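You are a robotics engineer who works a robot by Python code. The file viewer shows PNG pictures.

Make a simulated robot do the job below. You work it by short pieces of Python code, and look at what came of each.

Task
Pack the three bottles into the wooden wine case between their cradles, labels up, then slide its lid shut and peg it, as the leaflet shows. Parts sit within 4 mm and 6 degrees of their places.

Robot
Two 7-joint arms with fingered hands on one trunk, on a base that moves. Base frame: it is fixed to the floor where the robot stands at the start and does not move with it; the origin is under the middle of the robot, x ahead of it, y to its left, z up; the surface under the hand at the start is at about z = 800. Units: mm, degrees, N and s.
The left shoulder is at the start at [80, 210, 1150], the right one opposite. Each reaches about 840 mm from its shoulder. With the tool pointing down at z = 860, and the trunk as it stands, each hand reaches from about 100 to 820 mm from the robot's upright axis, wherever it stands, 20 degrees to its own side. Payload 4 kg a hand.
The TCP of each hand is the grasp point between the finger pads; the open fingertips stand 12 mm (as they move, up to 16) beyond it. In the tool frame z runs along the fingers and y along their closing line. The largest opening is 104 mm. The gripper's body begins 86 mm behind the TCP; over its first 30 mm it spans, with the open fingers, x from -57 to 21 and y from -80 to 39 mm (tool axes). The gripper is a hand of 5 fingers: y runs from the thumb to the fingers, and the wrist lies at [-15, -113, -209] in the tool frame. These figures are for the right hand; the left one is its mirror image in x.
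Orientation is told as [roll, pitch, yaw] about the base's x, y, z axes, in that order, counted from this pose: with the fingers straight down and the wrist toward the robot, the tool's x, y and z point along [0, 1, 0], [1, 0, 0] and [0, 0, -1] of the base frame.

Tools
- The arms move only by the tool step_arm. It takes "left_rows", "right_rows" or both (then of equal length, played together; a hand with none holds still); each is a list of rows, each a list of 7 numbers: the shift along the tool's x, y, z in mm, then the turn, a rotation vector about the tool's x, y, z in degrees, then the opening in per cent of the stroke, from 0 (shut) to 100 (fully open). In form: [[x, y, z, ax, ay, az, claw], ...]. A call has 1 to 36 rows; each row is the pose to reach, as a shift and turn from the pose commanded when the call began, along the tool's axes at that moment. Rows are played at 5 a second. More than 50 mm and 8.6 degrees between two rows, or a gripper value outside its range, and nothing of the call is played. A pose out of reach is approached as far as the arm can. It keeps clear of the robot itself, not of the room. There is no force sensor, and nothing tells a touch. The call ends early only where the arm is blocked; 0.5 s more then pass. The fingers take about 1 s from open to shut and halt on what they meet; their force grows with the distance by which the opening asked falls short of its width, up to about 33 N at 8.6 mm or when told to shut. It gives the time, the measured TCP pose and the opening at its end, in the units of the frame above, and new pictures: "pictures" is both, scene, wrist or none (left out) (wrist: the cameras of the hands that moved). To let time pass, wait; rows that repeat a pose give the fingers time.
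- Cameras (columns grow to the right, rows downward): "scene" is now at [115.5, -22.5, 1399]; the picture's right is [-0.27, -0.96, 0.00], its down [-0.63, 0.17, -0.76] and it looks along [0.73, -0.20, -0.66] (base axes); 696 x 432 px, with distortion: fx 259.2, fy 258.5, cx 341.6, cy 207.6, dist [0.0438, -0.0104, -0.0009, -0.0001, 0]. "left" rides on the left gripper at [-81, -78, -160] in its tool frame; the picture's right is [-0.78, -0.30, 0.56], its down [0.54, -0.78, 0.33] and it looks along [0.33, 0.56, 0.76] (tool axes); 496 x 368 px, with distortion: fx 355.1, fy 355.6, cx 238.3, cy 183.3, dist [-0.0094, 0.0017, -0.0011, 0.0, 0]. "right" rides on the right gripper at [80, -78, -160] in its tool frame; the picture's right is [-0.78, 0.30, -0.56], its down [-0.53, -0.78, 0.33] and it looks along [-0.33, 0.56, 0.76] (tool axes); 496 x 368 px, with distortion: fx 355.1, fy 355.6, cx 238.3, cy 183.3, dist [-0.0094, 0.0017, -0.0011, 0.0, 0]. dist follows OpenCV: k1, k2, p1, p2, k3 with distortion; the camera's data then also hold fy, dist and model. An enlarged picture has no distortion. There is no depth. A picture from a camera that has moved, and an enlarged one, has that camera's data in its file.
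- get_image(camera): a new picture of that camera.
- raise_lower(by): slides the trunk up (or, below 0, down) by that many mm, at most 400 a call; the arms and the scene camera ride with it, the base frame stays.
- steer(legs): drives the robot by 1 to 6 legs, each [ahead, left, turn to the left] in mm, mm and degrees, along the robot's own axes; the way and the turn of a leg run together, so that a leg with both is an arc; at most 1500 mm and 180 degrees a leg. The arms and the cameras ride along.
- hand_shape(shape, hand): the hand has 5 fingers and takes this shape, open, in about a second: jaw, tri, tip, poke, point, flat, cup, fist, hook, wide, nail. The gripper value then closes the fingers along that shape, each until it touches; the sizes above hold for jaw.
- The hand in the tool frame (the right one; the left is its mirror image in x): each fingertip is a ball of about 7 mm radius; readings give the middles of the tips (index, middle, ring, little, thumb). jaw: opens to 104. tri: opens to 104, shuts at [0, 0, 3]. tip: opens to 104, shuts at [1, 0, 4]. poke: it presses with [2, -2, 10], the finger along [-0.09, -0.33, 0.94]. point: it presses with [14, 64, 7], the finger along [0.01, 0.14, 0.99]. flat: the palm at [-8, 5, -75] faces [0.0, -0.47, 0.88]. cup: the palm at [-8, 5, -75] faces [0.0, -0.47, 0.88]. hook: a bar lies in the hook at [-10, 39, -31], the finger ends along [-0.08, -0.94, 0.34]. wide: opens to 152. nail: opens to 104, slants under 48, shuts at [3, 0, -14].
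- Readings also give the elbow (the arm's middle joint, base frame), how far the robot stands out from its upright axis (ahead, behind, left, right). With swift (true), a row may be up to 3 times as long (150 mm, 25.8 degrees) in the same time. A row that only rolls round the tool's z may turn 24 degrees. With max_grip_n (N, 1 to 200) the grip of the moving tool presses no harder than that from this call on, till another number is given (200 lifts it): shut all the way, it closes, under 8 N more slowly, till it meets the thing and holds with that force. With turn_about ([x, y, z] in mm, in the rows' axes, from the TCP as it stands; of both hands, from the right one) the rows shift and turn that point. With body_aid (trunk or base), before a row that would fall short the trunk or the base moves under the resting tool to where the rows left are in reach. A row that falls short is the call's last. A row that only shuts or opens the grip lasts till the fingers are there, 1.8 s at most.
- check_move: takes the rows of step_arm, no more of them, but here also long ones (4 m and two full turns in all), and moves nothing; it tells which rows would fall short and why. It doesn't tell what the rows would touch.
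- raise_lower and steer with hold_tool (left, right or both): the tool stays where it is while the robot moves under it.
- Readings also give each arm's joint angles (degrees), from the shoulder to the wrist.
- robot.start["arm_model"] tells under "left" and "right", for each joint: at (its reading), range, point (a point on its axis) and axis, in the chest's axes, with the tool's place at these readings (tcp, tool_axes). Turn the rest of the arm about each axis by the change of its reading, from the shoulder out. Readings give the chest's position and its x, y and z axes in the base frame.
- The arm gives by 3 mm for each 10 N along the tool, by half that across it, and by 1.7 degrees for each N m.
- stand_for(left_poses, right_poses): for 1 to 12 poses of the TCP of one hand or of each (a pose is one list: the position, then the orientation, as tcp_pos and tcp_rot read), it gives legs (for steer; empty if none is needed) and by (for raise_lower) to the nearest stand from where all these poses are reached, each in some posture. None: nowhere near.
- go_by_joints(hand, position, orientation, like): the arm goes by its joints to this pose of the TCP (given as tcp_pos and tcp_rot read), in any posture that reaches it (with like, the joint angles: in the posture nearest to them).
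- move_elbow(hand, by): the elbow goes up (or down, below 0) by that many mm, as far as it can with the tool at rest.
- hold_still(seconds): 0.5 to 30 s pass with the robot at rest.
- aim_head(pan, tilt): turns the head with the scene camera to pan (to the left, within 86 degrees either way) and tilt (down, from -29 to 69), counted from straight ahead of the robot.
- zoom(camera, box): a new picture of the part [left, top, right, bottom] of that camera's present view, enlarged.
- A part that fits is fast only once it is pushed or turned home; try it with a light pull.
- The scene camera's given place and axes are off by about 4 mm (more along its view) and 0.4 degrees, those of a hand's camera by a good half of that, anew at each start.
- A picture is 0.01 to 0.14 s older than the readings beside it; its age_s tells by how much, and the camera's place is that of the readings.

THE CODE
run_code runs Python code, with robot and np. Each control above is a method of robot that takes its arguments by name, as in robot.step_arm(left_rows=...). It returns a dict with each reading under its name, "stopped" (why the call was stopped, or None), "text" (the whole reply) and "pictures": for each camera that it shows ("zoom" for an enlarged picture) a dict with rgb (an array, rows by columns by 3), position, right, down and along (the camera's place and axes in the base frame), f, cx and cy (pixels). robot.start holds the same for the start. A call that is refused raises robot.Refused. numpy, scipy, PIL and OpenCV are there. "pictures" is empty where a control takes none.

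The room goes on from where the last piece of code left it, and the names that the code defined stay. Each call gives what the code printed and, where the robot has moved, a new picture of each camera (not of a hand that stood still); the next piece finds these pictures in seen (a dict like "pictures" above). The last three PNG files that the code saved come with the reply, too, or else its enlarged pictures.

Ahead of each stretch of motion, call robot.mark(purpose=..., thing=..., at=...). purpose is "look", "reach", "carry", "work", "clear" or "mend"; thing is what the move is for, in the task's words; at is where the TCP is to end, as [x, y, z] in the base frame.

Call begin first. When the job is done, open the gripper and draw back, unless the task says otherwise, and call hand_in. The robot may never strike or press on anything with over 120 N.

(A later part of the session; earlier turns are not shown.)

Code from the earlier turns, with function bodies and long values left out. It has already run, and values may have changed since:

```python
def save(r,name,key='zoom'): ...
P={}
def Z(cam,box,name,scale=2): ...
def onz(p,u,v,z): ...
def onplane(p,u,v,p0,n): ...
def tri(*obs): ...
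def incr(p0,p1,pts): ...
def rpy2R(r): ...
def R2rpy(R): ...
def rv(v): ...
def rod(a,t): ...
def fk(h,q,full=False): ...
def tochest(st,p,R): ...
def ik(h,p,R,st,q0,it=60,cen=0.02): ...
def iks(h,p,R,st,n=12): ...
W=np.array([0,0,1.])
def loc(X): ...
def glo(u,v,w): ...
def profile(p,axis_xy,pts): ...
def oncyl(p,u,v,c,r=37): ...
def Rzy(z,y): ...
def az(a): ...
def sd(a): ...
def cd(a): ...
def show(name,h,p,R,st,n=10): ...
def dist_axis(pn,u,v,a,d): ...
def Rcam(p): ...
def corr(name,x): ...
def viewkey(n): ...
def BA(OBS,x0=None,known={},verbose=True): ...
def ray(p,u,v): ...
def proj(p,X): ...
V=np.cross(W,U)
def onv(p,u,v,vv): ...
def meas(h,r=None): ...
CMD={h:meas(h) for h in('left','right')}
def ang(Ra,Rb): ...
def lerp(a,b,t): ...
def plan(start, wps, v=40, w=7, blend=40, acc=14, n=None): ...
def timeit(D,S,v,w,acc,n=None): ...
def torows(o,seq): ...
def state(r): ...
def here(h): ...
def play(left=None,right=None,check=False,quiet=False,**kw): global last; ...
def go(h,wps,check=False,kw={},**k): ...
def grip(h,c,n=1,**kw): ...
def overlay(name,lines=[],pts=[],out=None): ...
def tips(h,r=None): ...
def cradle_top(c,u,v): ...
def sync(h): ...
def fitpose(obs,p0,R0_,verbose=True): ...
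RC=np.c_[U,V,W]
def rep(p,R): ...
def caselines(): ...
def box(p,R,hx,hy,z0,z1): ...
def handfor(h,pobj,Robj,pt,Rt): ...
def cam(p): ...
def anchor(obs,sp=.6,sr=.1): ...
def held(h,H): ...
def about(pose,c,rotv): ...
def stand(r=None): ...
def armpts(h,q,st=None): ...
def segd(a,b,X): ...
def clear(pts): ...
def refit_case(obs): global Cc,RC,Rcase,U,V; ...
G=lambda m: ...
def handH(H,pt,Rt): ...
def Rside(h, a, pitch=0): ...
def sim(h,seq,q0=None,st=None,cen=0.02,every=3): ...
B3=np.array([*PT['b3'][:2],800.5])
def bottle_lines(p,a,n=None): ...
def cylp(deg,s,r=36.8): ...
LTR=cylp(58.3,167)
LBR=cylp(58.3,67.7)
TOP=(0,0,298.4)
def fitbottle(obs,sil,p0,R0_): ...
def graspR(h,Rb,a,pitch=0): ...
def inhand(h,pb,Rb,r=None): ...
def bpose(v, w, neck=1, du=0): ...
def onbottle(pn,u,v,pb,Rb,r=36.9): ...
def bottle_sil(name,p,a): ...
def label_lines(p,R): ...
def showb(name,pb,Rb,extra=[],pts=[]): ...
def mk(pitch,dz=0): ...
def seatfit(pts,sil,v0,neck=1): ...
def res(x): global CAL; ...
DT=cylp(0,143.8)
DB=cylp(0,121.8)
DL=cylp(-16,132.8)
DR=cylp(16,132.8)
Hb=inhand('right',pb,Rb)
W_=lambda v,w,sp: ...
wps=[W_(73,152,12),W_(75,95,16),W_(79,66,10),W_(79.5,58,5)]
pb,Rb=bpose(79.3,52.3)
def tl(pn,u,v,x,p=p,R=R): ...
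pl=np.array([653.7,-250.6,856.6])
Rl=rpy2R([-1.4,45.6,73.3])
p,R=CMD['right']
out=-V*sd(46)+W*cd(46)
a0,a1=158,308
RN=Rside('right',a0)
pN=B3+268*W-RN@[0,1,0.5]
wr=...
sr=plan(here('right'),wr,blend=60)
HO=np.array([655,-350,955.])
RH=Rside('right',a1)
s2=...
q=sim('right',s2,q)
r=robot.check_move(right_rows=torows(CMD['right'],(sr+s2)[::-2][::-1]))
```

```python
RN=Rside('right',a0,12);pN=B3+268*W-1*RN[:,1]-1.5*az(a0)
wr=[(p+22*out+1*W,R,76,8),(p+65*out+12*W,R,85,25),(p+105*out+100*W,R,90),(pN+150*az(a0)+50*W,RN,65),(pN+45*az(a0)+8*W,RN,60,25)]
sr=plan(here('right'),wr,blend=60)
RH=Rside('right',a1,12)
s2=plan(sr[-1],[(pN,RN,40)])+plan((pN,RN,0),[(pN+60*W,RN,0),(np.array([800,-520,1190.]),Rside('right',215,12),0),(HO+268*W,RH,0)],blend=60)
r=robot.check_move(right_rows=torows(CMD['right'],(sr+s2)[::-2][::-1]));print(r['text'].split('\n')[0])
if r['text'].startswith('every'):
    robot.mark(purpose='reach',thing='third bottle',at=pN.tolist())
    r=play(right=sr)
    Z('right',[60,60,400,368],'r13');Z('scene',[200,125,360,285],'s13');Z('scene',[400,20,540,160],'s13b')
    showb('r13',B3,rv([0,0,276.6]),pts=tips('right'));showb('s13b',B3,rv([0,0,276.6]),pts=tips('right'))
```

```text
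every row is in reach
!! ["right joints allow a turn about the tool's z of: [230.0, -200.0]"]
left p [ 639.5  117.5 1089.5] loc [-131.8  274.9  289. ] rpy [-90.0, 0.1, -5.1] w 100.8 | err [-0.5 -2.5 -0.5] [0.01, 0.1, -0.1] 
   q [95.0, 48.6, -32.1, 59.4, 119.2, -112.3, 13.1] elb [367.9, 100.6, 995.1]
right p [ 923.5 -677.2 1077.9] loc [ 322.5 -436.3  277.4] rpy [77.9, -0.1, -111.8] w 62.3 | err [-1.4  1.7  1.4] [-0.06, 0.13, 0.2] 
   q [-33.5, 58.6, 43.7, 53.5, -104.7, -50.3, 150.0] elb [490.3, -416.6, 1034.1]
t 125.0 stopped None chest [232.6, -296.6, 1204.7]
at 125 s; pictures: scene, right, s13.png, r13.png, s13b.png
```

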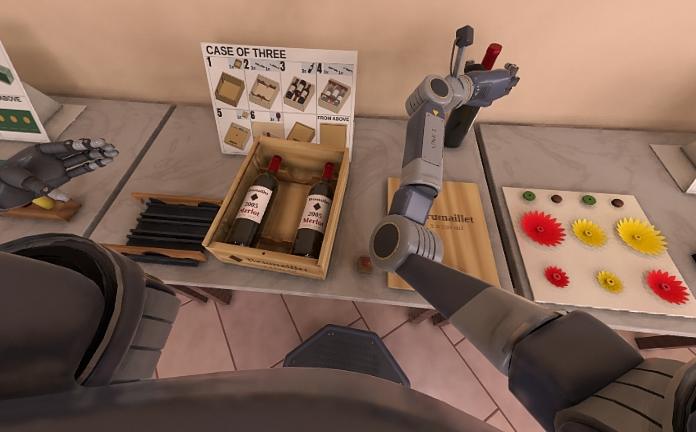

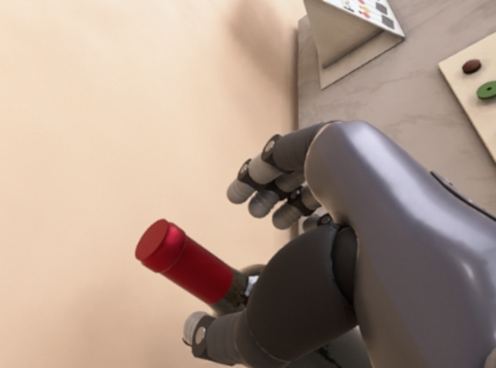

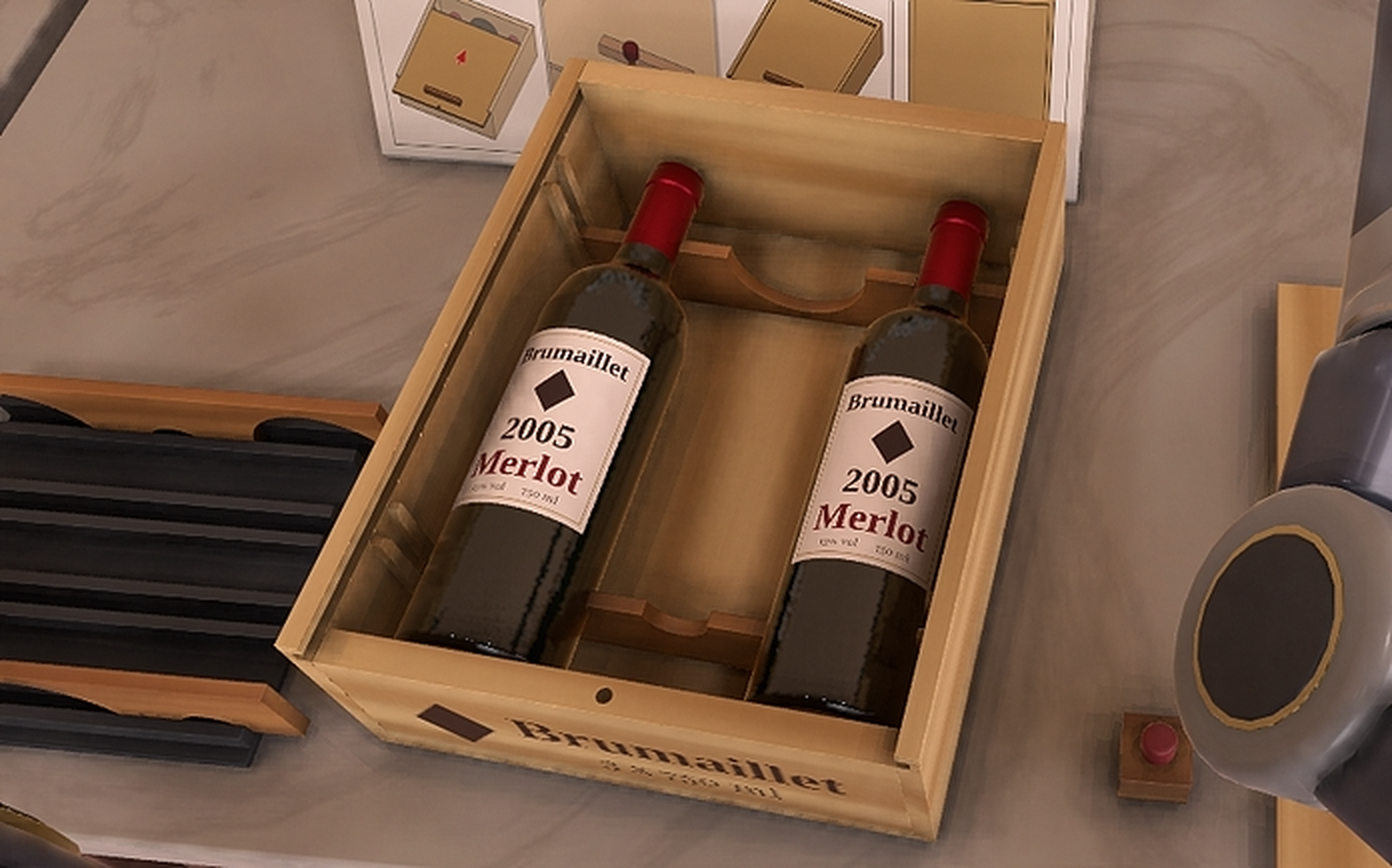

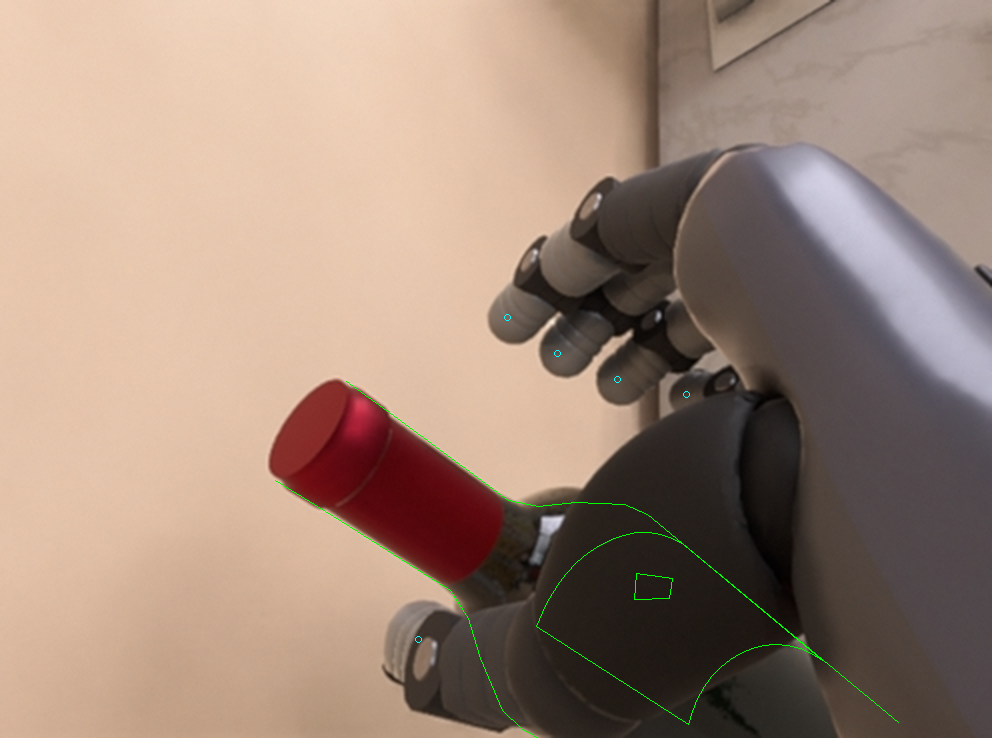

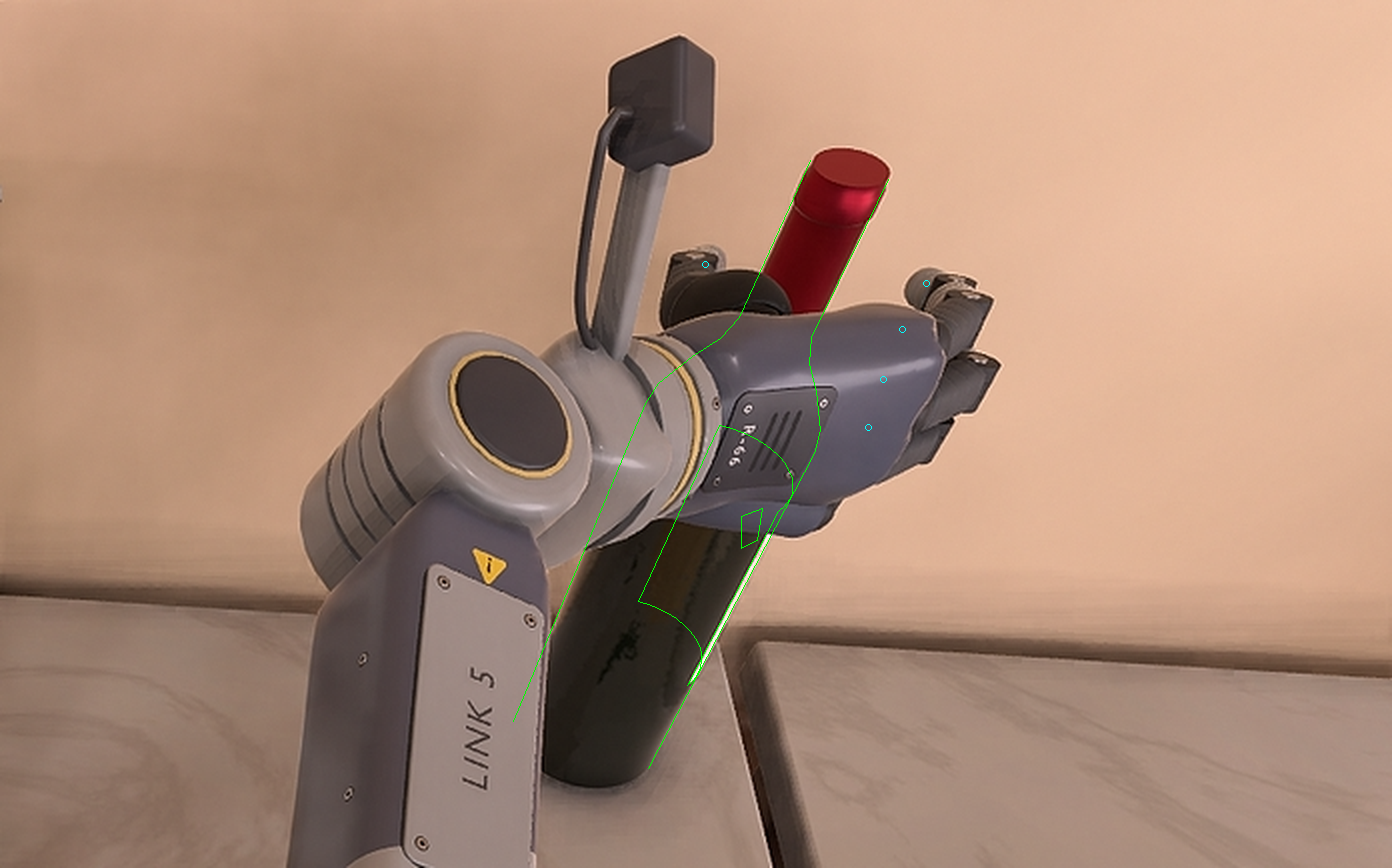

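```python
PS=np.array([0,190,197,203,209,215,221,226,232,240,298.4]);PR=np.array([36.6,36.6,36.2,35,32.5,28.5,23,18.5,15.5,14.6,14.6])
SS=np.linspace(0,298.4,600);RRr=np.interp(SS,PS,PR)
def dist_bottle(X,pb,Rb):
    d=(X-pb)@Rb;rho=np.hypot(d[:,0],d[:,1]);D=np.hypot(rho[:,None]-RRr,d[:,2][:,None]-SS).min(1)
    return np.where((rho<np.interp(d[:,2],SS,RRr))&(d[:,2]>0)&(d[:,2]<298.4),-D,D)
def hand_pts(h,op):
    F=[(-6,[(39,4),(42,-12),(47,-34),(30,-68)],[7.3,8.5,9.5,11]),(11,[(39,4),(45,-12),(53,-36),(30,-72)],[7.3,8.5,9.5,11]),(28,[(39,0),(45,-16),(52,-40),(30,-72)],[7.3,8.5,9.5,11]),(43,[(39,-12),(38,-29),(33,-46),(25,-70)],[7.3,8.5,9.5,11]),(0,[(-39,3),(-44,-19),(-38,-50),(-25,-80)],[7.5,9,12,16])]
    out=[]
    for x,J,r in F:
        J=np.array(J,float);J[:,0]+=np.sign(J[0,0])*op*np.array([1,.85,.6,0]);t=np.linspace(0,3,19)
        out.append((np.c_[np.full(19,x if h=='left' else -x),np.interp(t,range(4),J[:,0]),np.interp(t,range(4),J[:,1])],np.interp(t,range(4),r)))
    return out
def Mclear(st,a,pitch,dz,op):
    pb,Rb=bpose(0,52,-1);R=Rb@Rside('left',a,pitch);p=pb+st*Rb[:,2]-dz*(Rb@az(a));o=[]
    for X,r in hand_pts('left',op):
        X=X@R.T+p;L=np.array([loc(x) for x in X])
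        c=min((dist_bottle(X,*bpose(v,52))-r).min() for v in(80,-80))
        k=(np.hypot(np.maximum(abs(L[:,0]-103.7)-4,0),np.maximum(L[:,2]-52.5,0))-r).min();o.append((round(c),round(k)))
    return o
for st in(74,80,86):
    for a,pitch,dz in[(0,0,0),(0,12,2),(6,12,2),(8,5,1),(12,10,2)]: print(st,a,pitch,dz,Mclear(st,a,pitch,dz,0),'|',[c for c,k in Mclear(st,a,pitch,dz,6)])
```

```text
74 0 0 0 [(3, 23), (12, 6), (15, -7), (21, 8), (6, 17)] | [-1, 8, 11, 15, 2]
74 0 12 2 [(0, 22), (9, 6), (17, -4), (23, 12), (3, 16)] | [-4, 6, 12, 18, 0]
74 6 12 2 [(3, 22), (12, 6), (20, 0), (27, 16), (1, 16)] | [-1, 9, 15, 22, -3]
74 8 5 1 [(4, 23), (14, 6), (20, -1), (26, 14), (2, 17)] | [0, 10, 15, 21, -2]
74 12 10 2 [(5, 22), (15, 6), (22, 3), (30, 18), (-1, 16)] | [0, 11, 17, 26, -4]
80 0 0 0 [(0, 29), (7, 12), (15, -5), (21, 5), (2, 23)] | [-5, 4, 11, 15, -2]
80 0 12 2 [(-2, 28), (5, 12), (17, -3), (23, 11), (0, 22)] | [-7, 2, 12, 18, -4]
80 6 12 2 [(0, 28), (8, 12), (20, 1), (27, 15), (-3, 22)] | [-5, 5, 15, 22, -7]
80 8 5 1 [(1, 29), (10, 12), (20, 0), (26, 12), (-2, 23)] | [-4, 6, 15, 21, -6]
80 12 10 2 [(1, 28), (11, 12), (22, 4), (30, 17), (-4, 22)] | [-3, 7, 17, 26, -8]
86 0 0 0 [(-3, 35), (3, 18), (15, 1), (21, 4), (-1, 29)] | [-7, 0, 11, 15, -5]
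86 0 12 2 [(-5, 34), (1, 18), (15, 2), (23, 11), (-3, 28)] | [-9, -2, 11, 18, -7]
86 6 12 2 [(-2, 34), (4, 18), (18, 4), (27, 15), (-6, 28)] | [-7, 1, 14, 22, -10]
86 8 5 1 [(-1, 35), (6, 18), (19, 3), (26, 12), (-5, 29)] | [-6, 2, 14, 21, -9]
86 12 10 2 [(-1, 34), (7, 18), (21, 6), (30, 17), (-7, 28)] | [-6, 3, 16, 26, -12]
at 125 s; pictures: none, as the robot has not moved
```

```python
sync('right')
go('right',[(pN,RN,42)],v=20,kw=dict(quiet=True))
r=play(right=[(pN,RN,0)]*2);print(r['right_fingertips'])
w=r['right_width']
if 15<w<27:
    sr=plan(here('right'),[(pN+55*W,RN,0,18),(np.array([800,-520,1195.]),Rside('right',215,12),0),(HO+268*W,RH,0)],v=34,w=6.5,acc=7,blend=70)
    sync('left');preM=(HO+95*W+135*az(75),Rside('left',75,8),100)
    sl=plan(here('left'),[preM],v=30,acc=7);sl=[here('left')]*(len(sr)-len(sl))+sl
    c=play(left=sl,right=sr,check=True)
    if c['text'].startswith('every'):
        robot.mark(purpose='carry',thing='third bottle',at=(HO+268*W).tolist())
        r=play(left=sl,right=sr);print(r['right_fingertips'])
        Z('left',[60,0,496,368],'l14');Z('scene',[270,50,440,250],'s14')
```

```text
!! ["right joints allow a turn about the tool's z of: [230.0, -210.0]"]
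!! ["right joints allow a turn about the tool's z of: [230.0, -210.0]"]
left p [ 639.8  117.5 1089.4] loc [-131.5  275.   288.9] rpy [-90.0, 0.1, -5.1] w 100.8 | err [-0.2 -2.5 -0.6] [0.01, 0.1, -0.1] 
   q [95.0, 48.6, -32.1, 59.4, 119.2, -112.3, 13.1] elb [367.9, 100.6, 995.1]
right p [ 968.4 -695.8 1066.1] loc [ 370.4 -444.4  265.6] rpy [77.7, -0.1, -112.4] w 20.7 | err [ 1.8 -0.  -2.4] [0.02, 0.32, -0.4] 
   q [-23.3, 65.6, 37.5, 33.4, -109.3, -52.9, 161.3] elb [522.0, -459.2, 1067.9]
t 128.7 stopped None chest [233.6, -296.8, 1203.4]
[[8.3, 18.0, 3.5], [-11.1, 20.1, 2.7], [-28.1, 19.9, 0.0], [-41.8, 15.7, -12.2], [1.8, -17.1, 1.7]]
29 rows; every row is in reach
left fingertips at the last pose, as now bent (base frame): [[742.0, -237.0, 1053.0], [748.0, -236.0, 1036.0], [750.0, -230.0, 1020.0], [753.0, -209.0, 1008.0], [634.0, -206.0, 1048.0]]
right fingertips at the last pose, as now bent (base frame): [[668.0, -335.0, 1228.0], [672.0, -338.0, 1210.0], [676.0, -343.0, 1194.0], [682.0, -357.0, 1182.0], [642.0, -359.0, 1221.0]]
!! ["left joints allow a turn about the tool's z of: [120.0, -170.0]", "right joints allow a turn about the tool's z of: [100.0, -90.0]"]
left p [ 690.4 -220.2 1049.4] loc [ -6.8 -42.9 248.9] rpy [-82.2, 0.1, -14.9] w 100.8 | err [ 0.5 -0.6 -0.6] [-0.17, 0.15, 0.1] 
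   q [77.6, 18.4, -49.8, 104.9, 94.4, -81.7, 22.8] elb [373.7, -28.2, 915.3]
right p [ 657.  -350.3 1222.2] loc [ -10.3 -177.2  421.7] rpy [77.9, -0.4, 37.6] w 20.7 | err [ 2.  -0.3 -0.8] [0.17, -0.38, -0.4] 
   q [-17.4, 58.4, 21.2, 80.0, 75.1, -114.1, 36.0] elb [506.3, -491.1, 1033.2]
t 135.0 stopped None chest [231.8, -298.1, 1205.7]
[[2.0, 18.1, 2.7], [-11.4, 19.0, 2.3], [-27.8, 18.8, -0.4], [-41.8, 15.7, -12.2], [-0.9, -17.3, 2.1]]
at 135 s; pictures: scene, right, left, l14.png, s14.png
```

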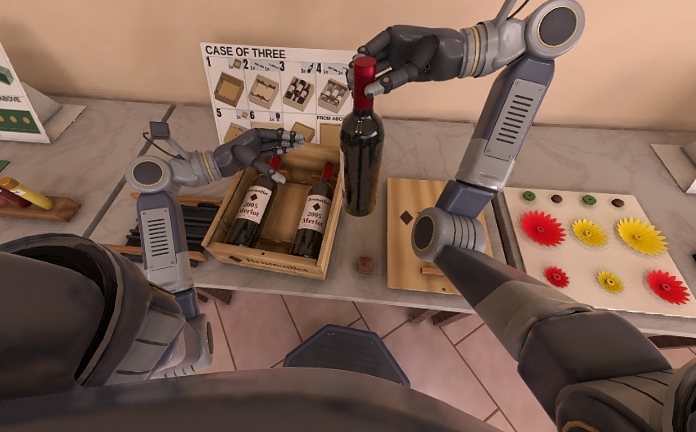

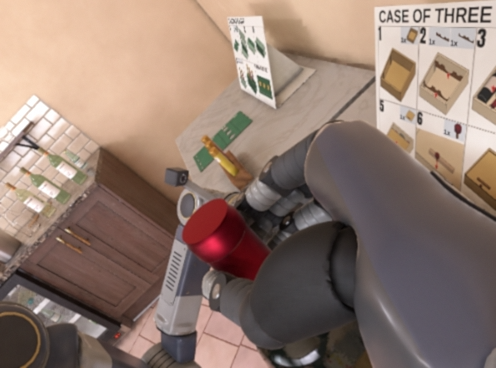

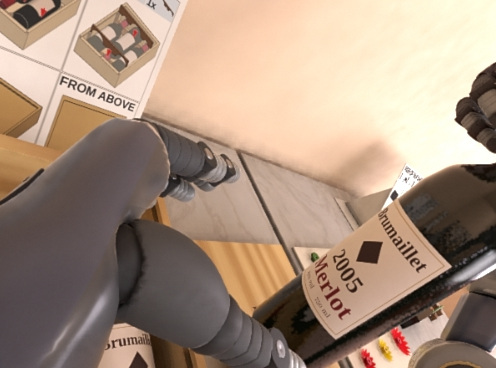

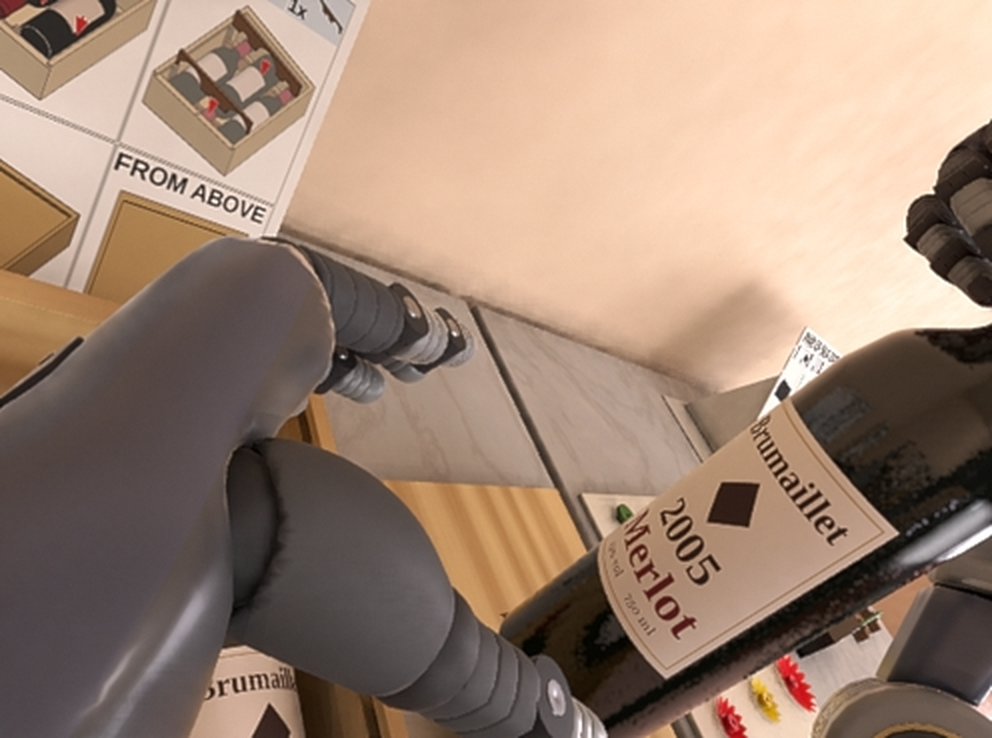

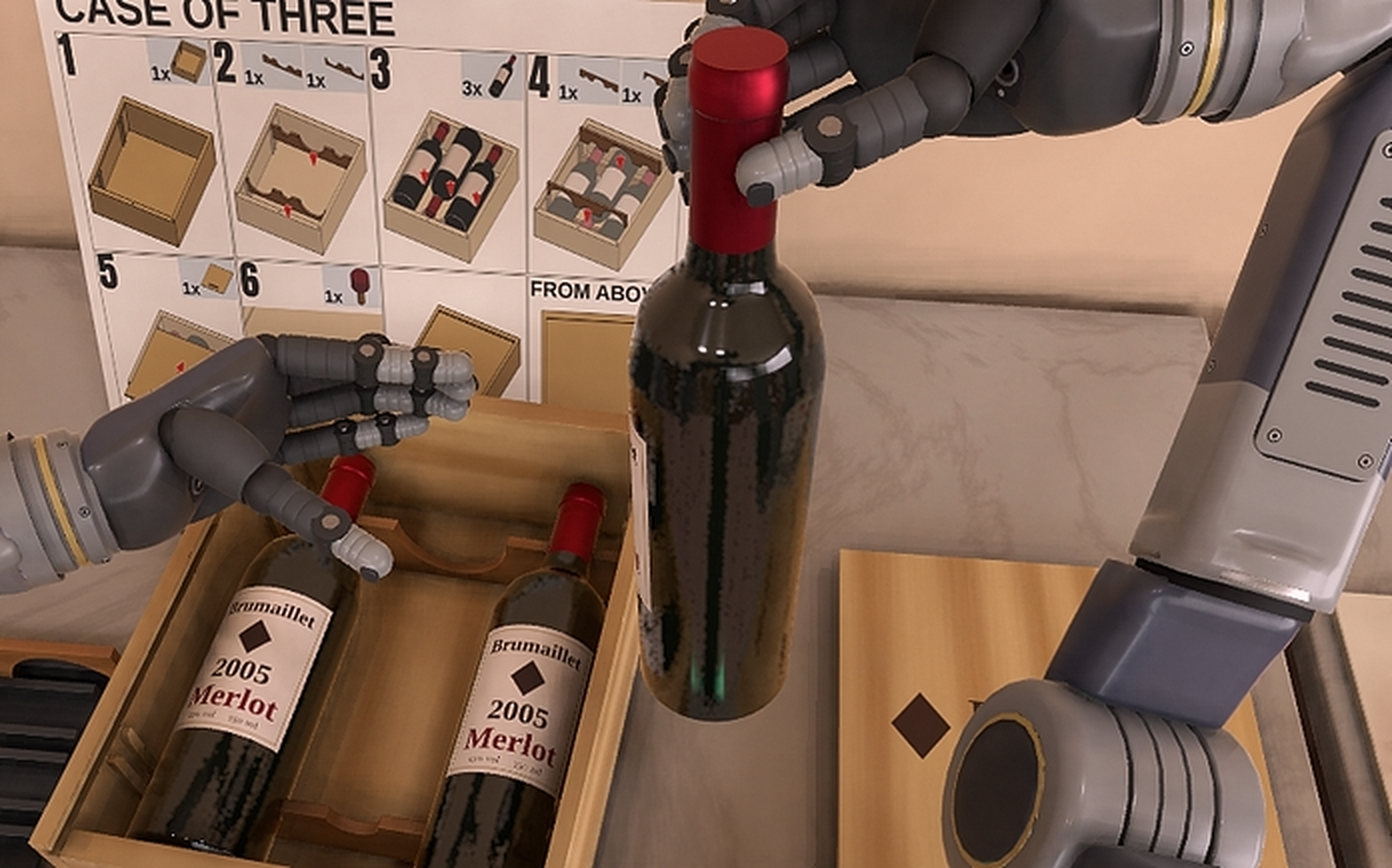

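```python
obs=[(TOP,'s14',741,49),(LTR,'s14',646,446),(LBR,'s14',652,613),(DT,'l14',758,482),(DB,'l14',704,521),(DR,'l14',749,527),(DL,'l14',722,481),(LTR,'l14',897,534),(LBR,'l14',665,679)]
sil=[(36.6,'s14',629,400),(36.6,'s14',824,400),(36.6,'s14',640,665),(36.6,'s14',786,672),(36.6,'l14',820,373),(36.6,'l14',540,591),(36.6,'l14',900,581),(36.6,'l14',670,722)]
pb,Rb=fitbottle(obs,sil,HO,rv([0,0,67]));print(pb,np.round(Rb[:,2],3).tolist(),np.degrees(np.arctan2(Rb[1,0],Rb[0,0])))
RL=graspR('left',Rb,8,8);pL=pb+73*Rb[:,2]-2*(Rb@az(8))+0.5*RL[:,1]
Hb=(RL.T@(pb-pL),RL.T@Rb)
pH,RHv=handH(Hb,*bpose(0,165,-1));pF,RF=handH(Hb,*bpose(0,52,-1));print(loc(pF),R2rpy(RF))
sync('left')
s1=plan(here('left'),[(pL+70*(Rb@az(8)),RL,100),(pL,RL,100,20)],v=30)
s2=plan((pL,RL,0),[(pH,RHv,0)],v=30,w=6,acc=7);s3=plan((pH,RHv,0),[(pF,RF,0)])
q=sim('left',s1+s2+s3);r=robot.check_move(left_rows=torows(CMD['left'],s1+s2+s3));print(r['text'])
for p,R,c in s2[::2]:
    b=p+R@Hb[0];Rq=R@Hb[1];print(loc(b)-[0,0,37*np.sqrt(1-Rq[2,2]**2)],loc(b+298*Rq[:,2]))
```

```text
res [-1, 2, 2, -2, 0, 3, 1, 2, 6, -1, 1, -1, 0, 0, -2, -2, -2, 1, 1, 3, 0, 0, -1, -1, -2, 0]
[ 632.9 -357.4  948. ] [0.105, 0.014, 0.994] 65.06102075503888
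[76.2 -0.8 50.1] [   8.    -8.  -102.9]
0 [ 74.  16. -47. 104.  92. -82.  23.] e0 elb [373. -40. 914.] clr 106
3 [ 65.   4. -44. 109.  81. -82.  24.] e0 elb [347. -95. 906.] clr 106
6 [ 55.  -2. -43. 113.  74. -75.  26.] e0 elb [ 327. -115.  906.] clr 109
9 [ 51.   1. -41. 111.  75. -74.  24.] e0 elb [ 337. -105.  906.] clr 106
12 [ 50.  13. -40. 104.  83. -78.  12.] e0 elb [385. -69. 910.] clr 97
15 [ 50.  25. -43.  95.  90. -82.  -3.] e0 elb [434. -29. 928.] clr 92
18 [ 51.  37. -48.  87.  96. -84. -19.] e0 elb [475.   7. 958.] clr 90
21 [ 51.  47. -53.  81. 100. -86. -35.] e0 elb [507.  35. 993.] clr 110
24 [ 52.  55. -58.  77. 102. -87. -50.] e0 elb [ 528.   56. 1027.] clr 140
27 [ 52.  62. -63.  75. 102. -87. -66.] e0 elb [ 540.   71. 1056.] clr 170
30 [ 53.  65. -67.  75. 102. -85. -75.] e0 elb [ 544.   81. 1073.] clr 189
33 [ 54.  64. -70.  74. 101. -83. -80.] e0 elb [ 538.   81. 1066.] clr 181
36 [ 53.  56. -73.  68.  97. -78. -88.] e0 elb [ 524.   66. 1033.] clr 140
37 [ 53.  55. -73.  67.  96. -78. -89.] e0 elb [ 523.   63. 1029.] clr 132
Traceback (most recent call last):
  File "code88", line 11, in <module>
    q=sim('left',s1+s2+s3);r=robot.check_move(left_rows=torows(CMD['left'],s1+s2+s3));print(r['text'])
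                             ~~~~~~~~~~~~~~~~^^^^^^^^^^^^^^^^^^^^^^^^^^^^^^^^^^^^^^^^
Refused: the rows must be a list of 1 to 36 entries
at 135 s; pictures: none, as the robot has not moved
```

```python
play(left=s1+s2+s3,check=True)
for p,R,c in s2[::3]:
    b=p+R@Hb[0];Rq=R@Hb[1];print(loc(b)-[0,0,37*np.sqrt(1-Rq[2,2]**2)],loc(b+298*Rq[:,2]))
robot.mark(purpose='reach',thing='third bottle',at=pL.tolist())
r=play(left=s1);print(r['left_fingertips'])
Z('left',[60,0,496,368],'l14');Z('scene',[300,50,420,230],'s14');showb('l14',pb,Rb,pts=tips('left'));showb('s14',pb,Rb,pts=tips('left'))
```

```text
38 rows; every row is in reach
left fingertips at the last pose, as now bent (base frame): [[765.0, -247.0, 852.0], [780.0, -255.0, 855.0], [796.0, -258.0, 861.0], [809.0, -256.0, 882.0], [796.0, -138.0, 840.0]]
[ -29.2 -185.6  143.5] [  -5.5 -179.5  443.6]
[  -9.8 -160.8  138. ] [ -26.1 -183.9  438.1]
[  21.6 -124.4  124.8] [ -61.4 -183.7  417.5]
[ 52.8 -91.6 117. ] [ -96.3 -172.5  383. ]
[ 82.2 -62.9 114.3] [-126.2 -148.6  337.2]
[108.6 -38.6 116. ] [-147.1 -111.9  283.3]
[130.8 -18.2 120.9] [-155.6  -63.1  225.6]
[145.8  -3.5 126.5] [-151.7  -14.   177.3]
!! ["left joints allow a turn about the tool's z of: [180.0, -180.0]"]
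left p [ 641.6 -357.6 1019.1] loc [ -23.6 -187.7  218.6] rpy [-84.2, 5.3, -16.9] w 100.8 | err [ 1.1  0.9 -1.6] [0.25, -0.33, 0.28] 
   q [69.1, -3.2, -58.0, 114.1, 72.0, -75.2, 26.3] elb [323.7, -123.3, 907.2]
right p [ 656.9 -351.7 1222.1] loc [ -10.  -178.5  421.6] rpy [78.1, -0.1, 37.6] w 19.7 | err [ 1.9 -1.7 -0.9] [0.14, -0.02, -0.4] 
   q [-17.4, 58.4, 21.3, 80.0, 75.1, -114.2, 36.4] elb [506.3, -491.1, 1033.2]
t 137.7 stopped None chest [231.6, -298.4, 1205.7]
[[-5.6, 54.2, 4.1], [11.0, 58.8, 3.6], [28.4, 59.7, -0.5], [43.4, 57.1, -19.8], [0.0, -59.5, 2.3]]
at 138 s; pictures: scene, left, l14.png, s14.png
```

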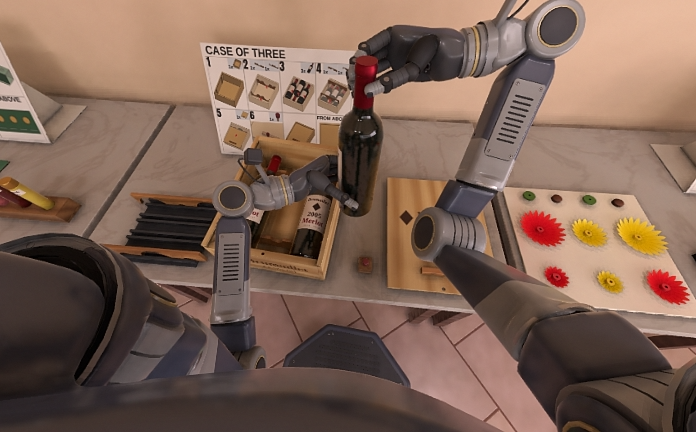

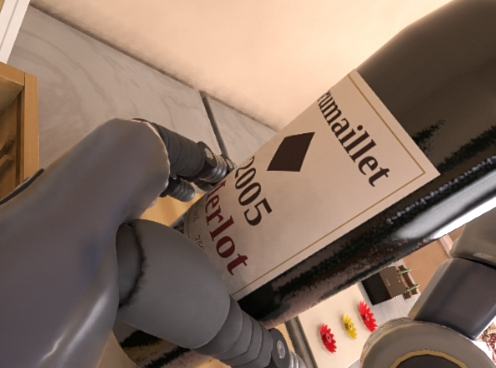

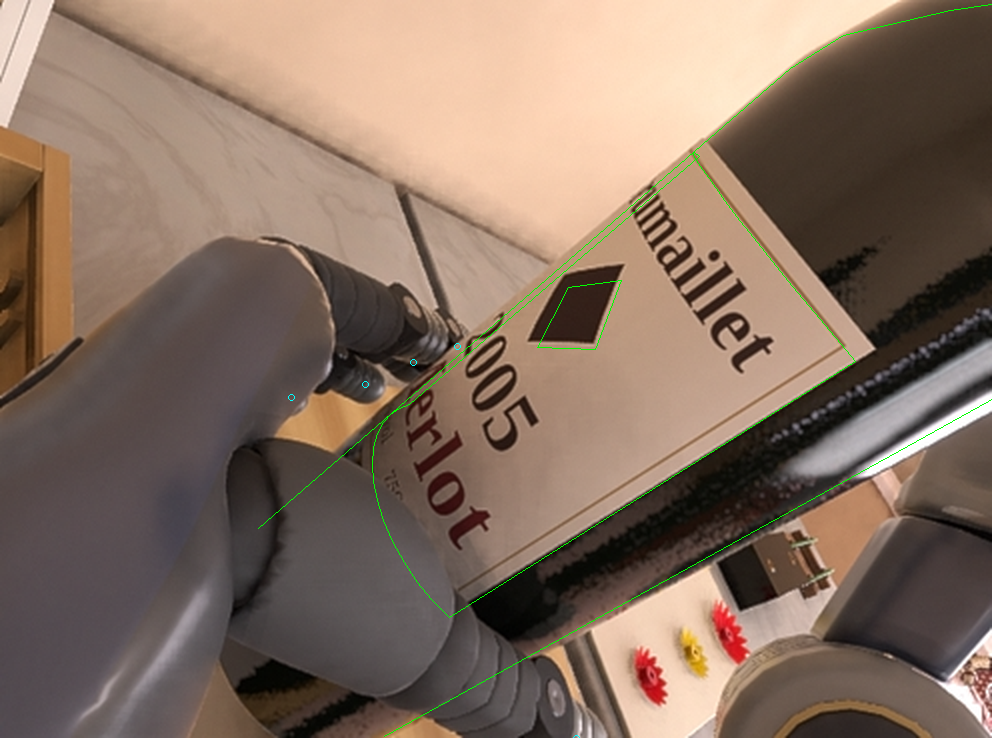

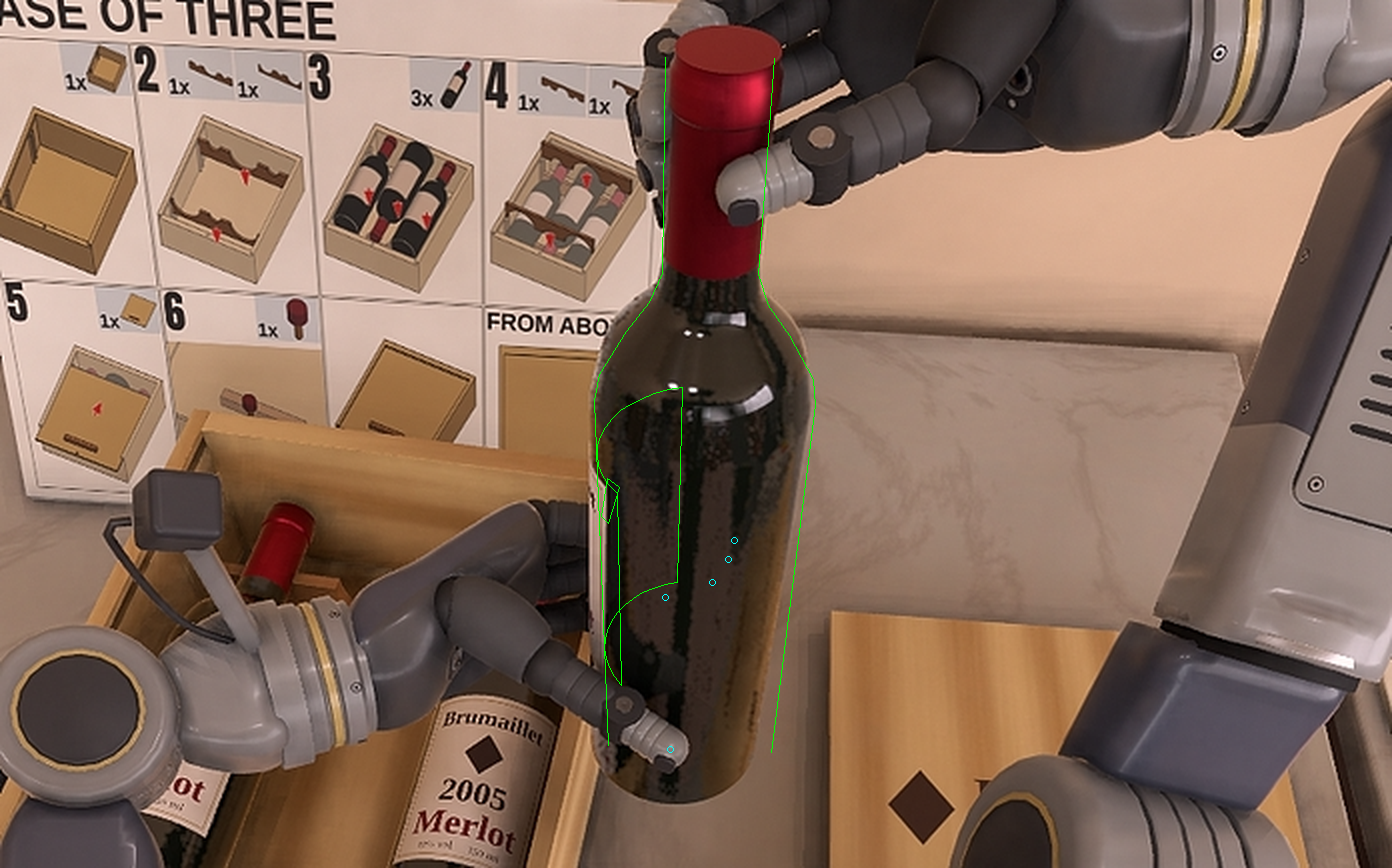

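```python
Z('left',[60,0,496,368],'l14');Z('scene',[300,50,420,230],'s14')
```

```text
at 138 s; pictures: l14.png, s14.png
```

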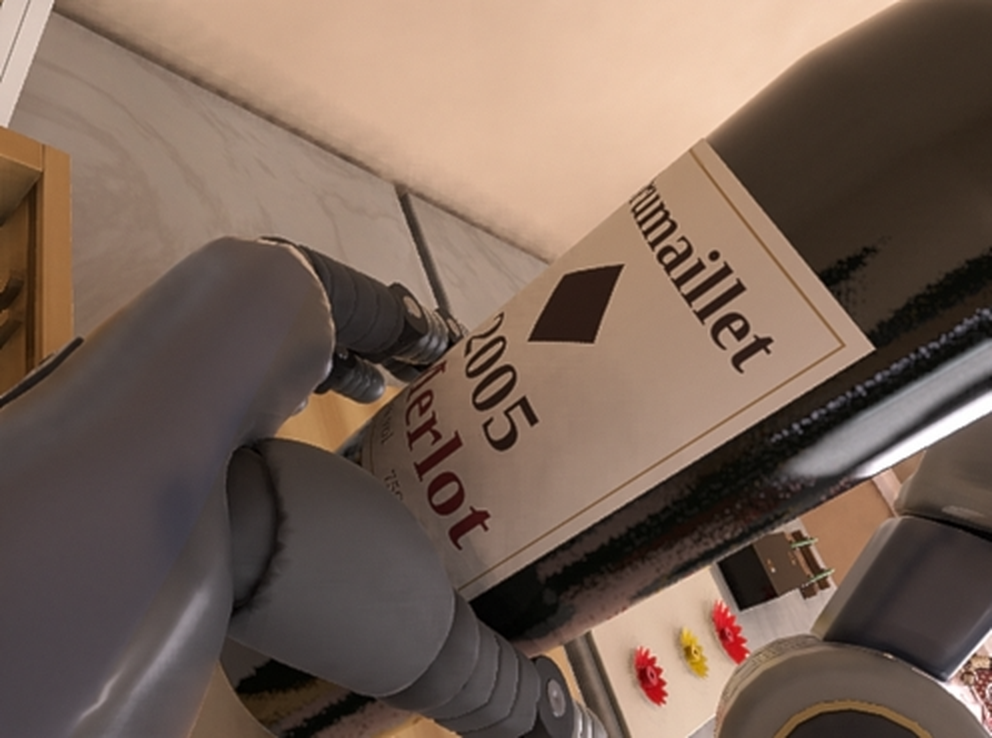

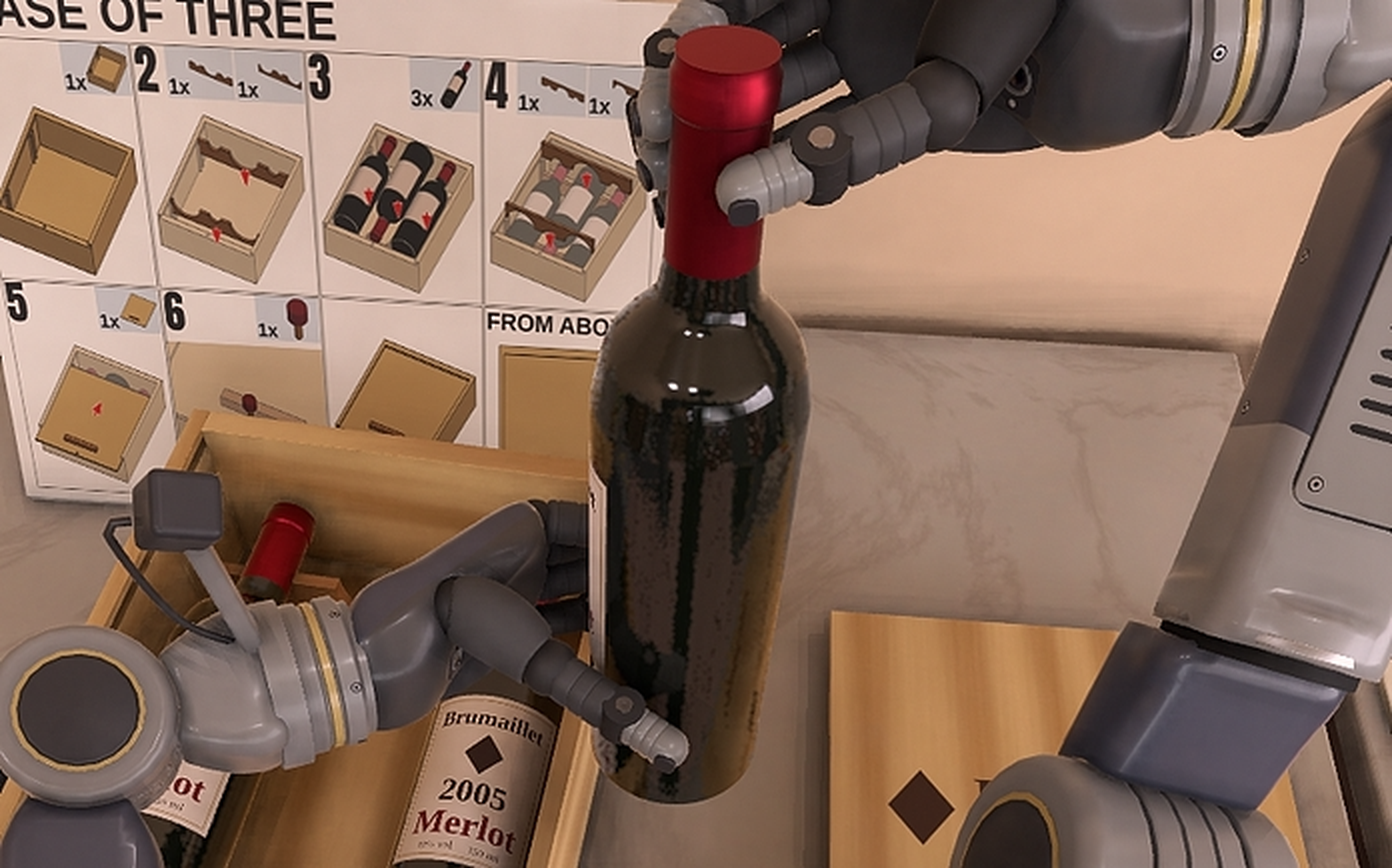

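```python
obs=[(TOP,'s14',729,50),(LTR,'s14',607,486),(DT,'l14',624,264),(DB,'l14',528,341),(DR,'l14',595,343),(DL,'l14',565,273),(LTR,'l14',876,350)]
sil=[(36.6,'s14',589,440),(36.6,'s14',809,430),(36.6,'s14',593,730),(36.6,'s14',756,750),(36.6,'l14',740,107),(36.6,'l14',550,263),(36.6,'l14',900,461),(36.6,'l14',640,601)]
pb,Rb=fitbottle(obs,sil,pb,Rb);Hx=inhand('left',pb,Rb)
RL=graspR('left',Rb,8,8);pL=pb+73.5*Rb[:,2]-2.5*(Rb@az(8))+0.5*RL[:,1]
sync('left');print(pL-CMD['left'][0],ang(RL,CMD['left'][1]))
r=play(left=plan(here('left'),[(pL,RL,90)],v=10,w=3)+[(pL,RL,0)]*4);print(r['left_fingertips'])
Z('left',[60,0,496,368],'l14');Z('scene',[300,50,420,230],'s14');showb('l14',pb,Rb,pts=tips('left'));showb('s14',pb,Rb,pts=tips('left'))
for t in tips('left'): d=Rb.T@(t-pb);print(round(np.hypot(d[0],d[1]),1),round(np.degrees(np.arctan2(d[1],d[0]))),round(d[2]))
```

```text
res [-3, 0, 1, 1, -1, 4, 8, -3, 4, 0, 3, 2, -12, -2, 1, 3, -2, 2, 1, 4, 5, 2]
axis crosses x=0 at [ 0.  -3.7 -6. ] s= 71.1 axis [-0.993, 0.019, -0.115] label angle -10.0
[-1.8  4.2  3.3] 2.5912212676675184
!! ["left joints allow a turn about the tool's z of: [180.0, -170.0]"]
left p [ 641.  -352.6 1019.2] loc [ -25.3 -183.   218.7] rpy [-83.0, 7.7, -19.4] w 58.1 | err [ 1.2  0.8 -3.2] [0.49, 1.28, -0.54] 
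   q [68.3, 1.7, -58.8, 113.6, 73.3, -76.2, 30.3] elb [336.5, -100.1, 907.0]
right p [ 657.8 -351.2 1225.1] loc [  -9.3 -177.9  424.6] rpy [78.5, -0.5, 37.7] w 9.5 | err [ 2.8 -1.2  2.1] [0.7, -0.09, -0.3] 
   q [-17.5, 58.6, 21.5, 79.9, 75.4, -114.0, 36.4] elb [507.0, -491.2, 1029.7]
t 139.9 stopped None chest [231.7, -298.3, 1205.7]
[[-2.9, 41.6, 3.6], [13.1, 43.4, 2.7], [27.3, 44.2, 1.2], [42.4, 41.3, -12.4], [-1.8, -35.5, 2.9]]
43.7 -89 72
44.9 -85 56
45.3 -81 42
45.4 -61 29
34.0 105 73
at 140 s; pictures: scene, right, left, l14.png, s14.png
```

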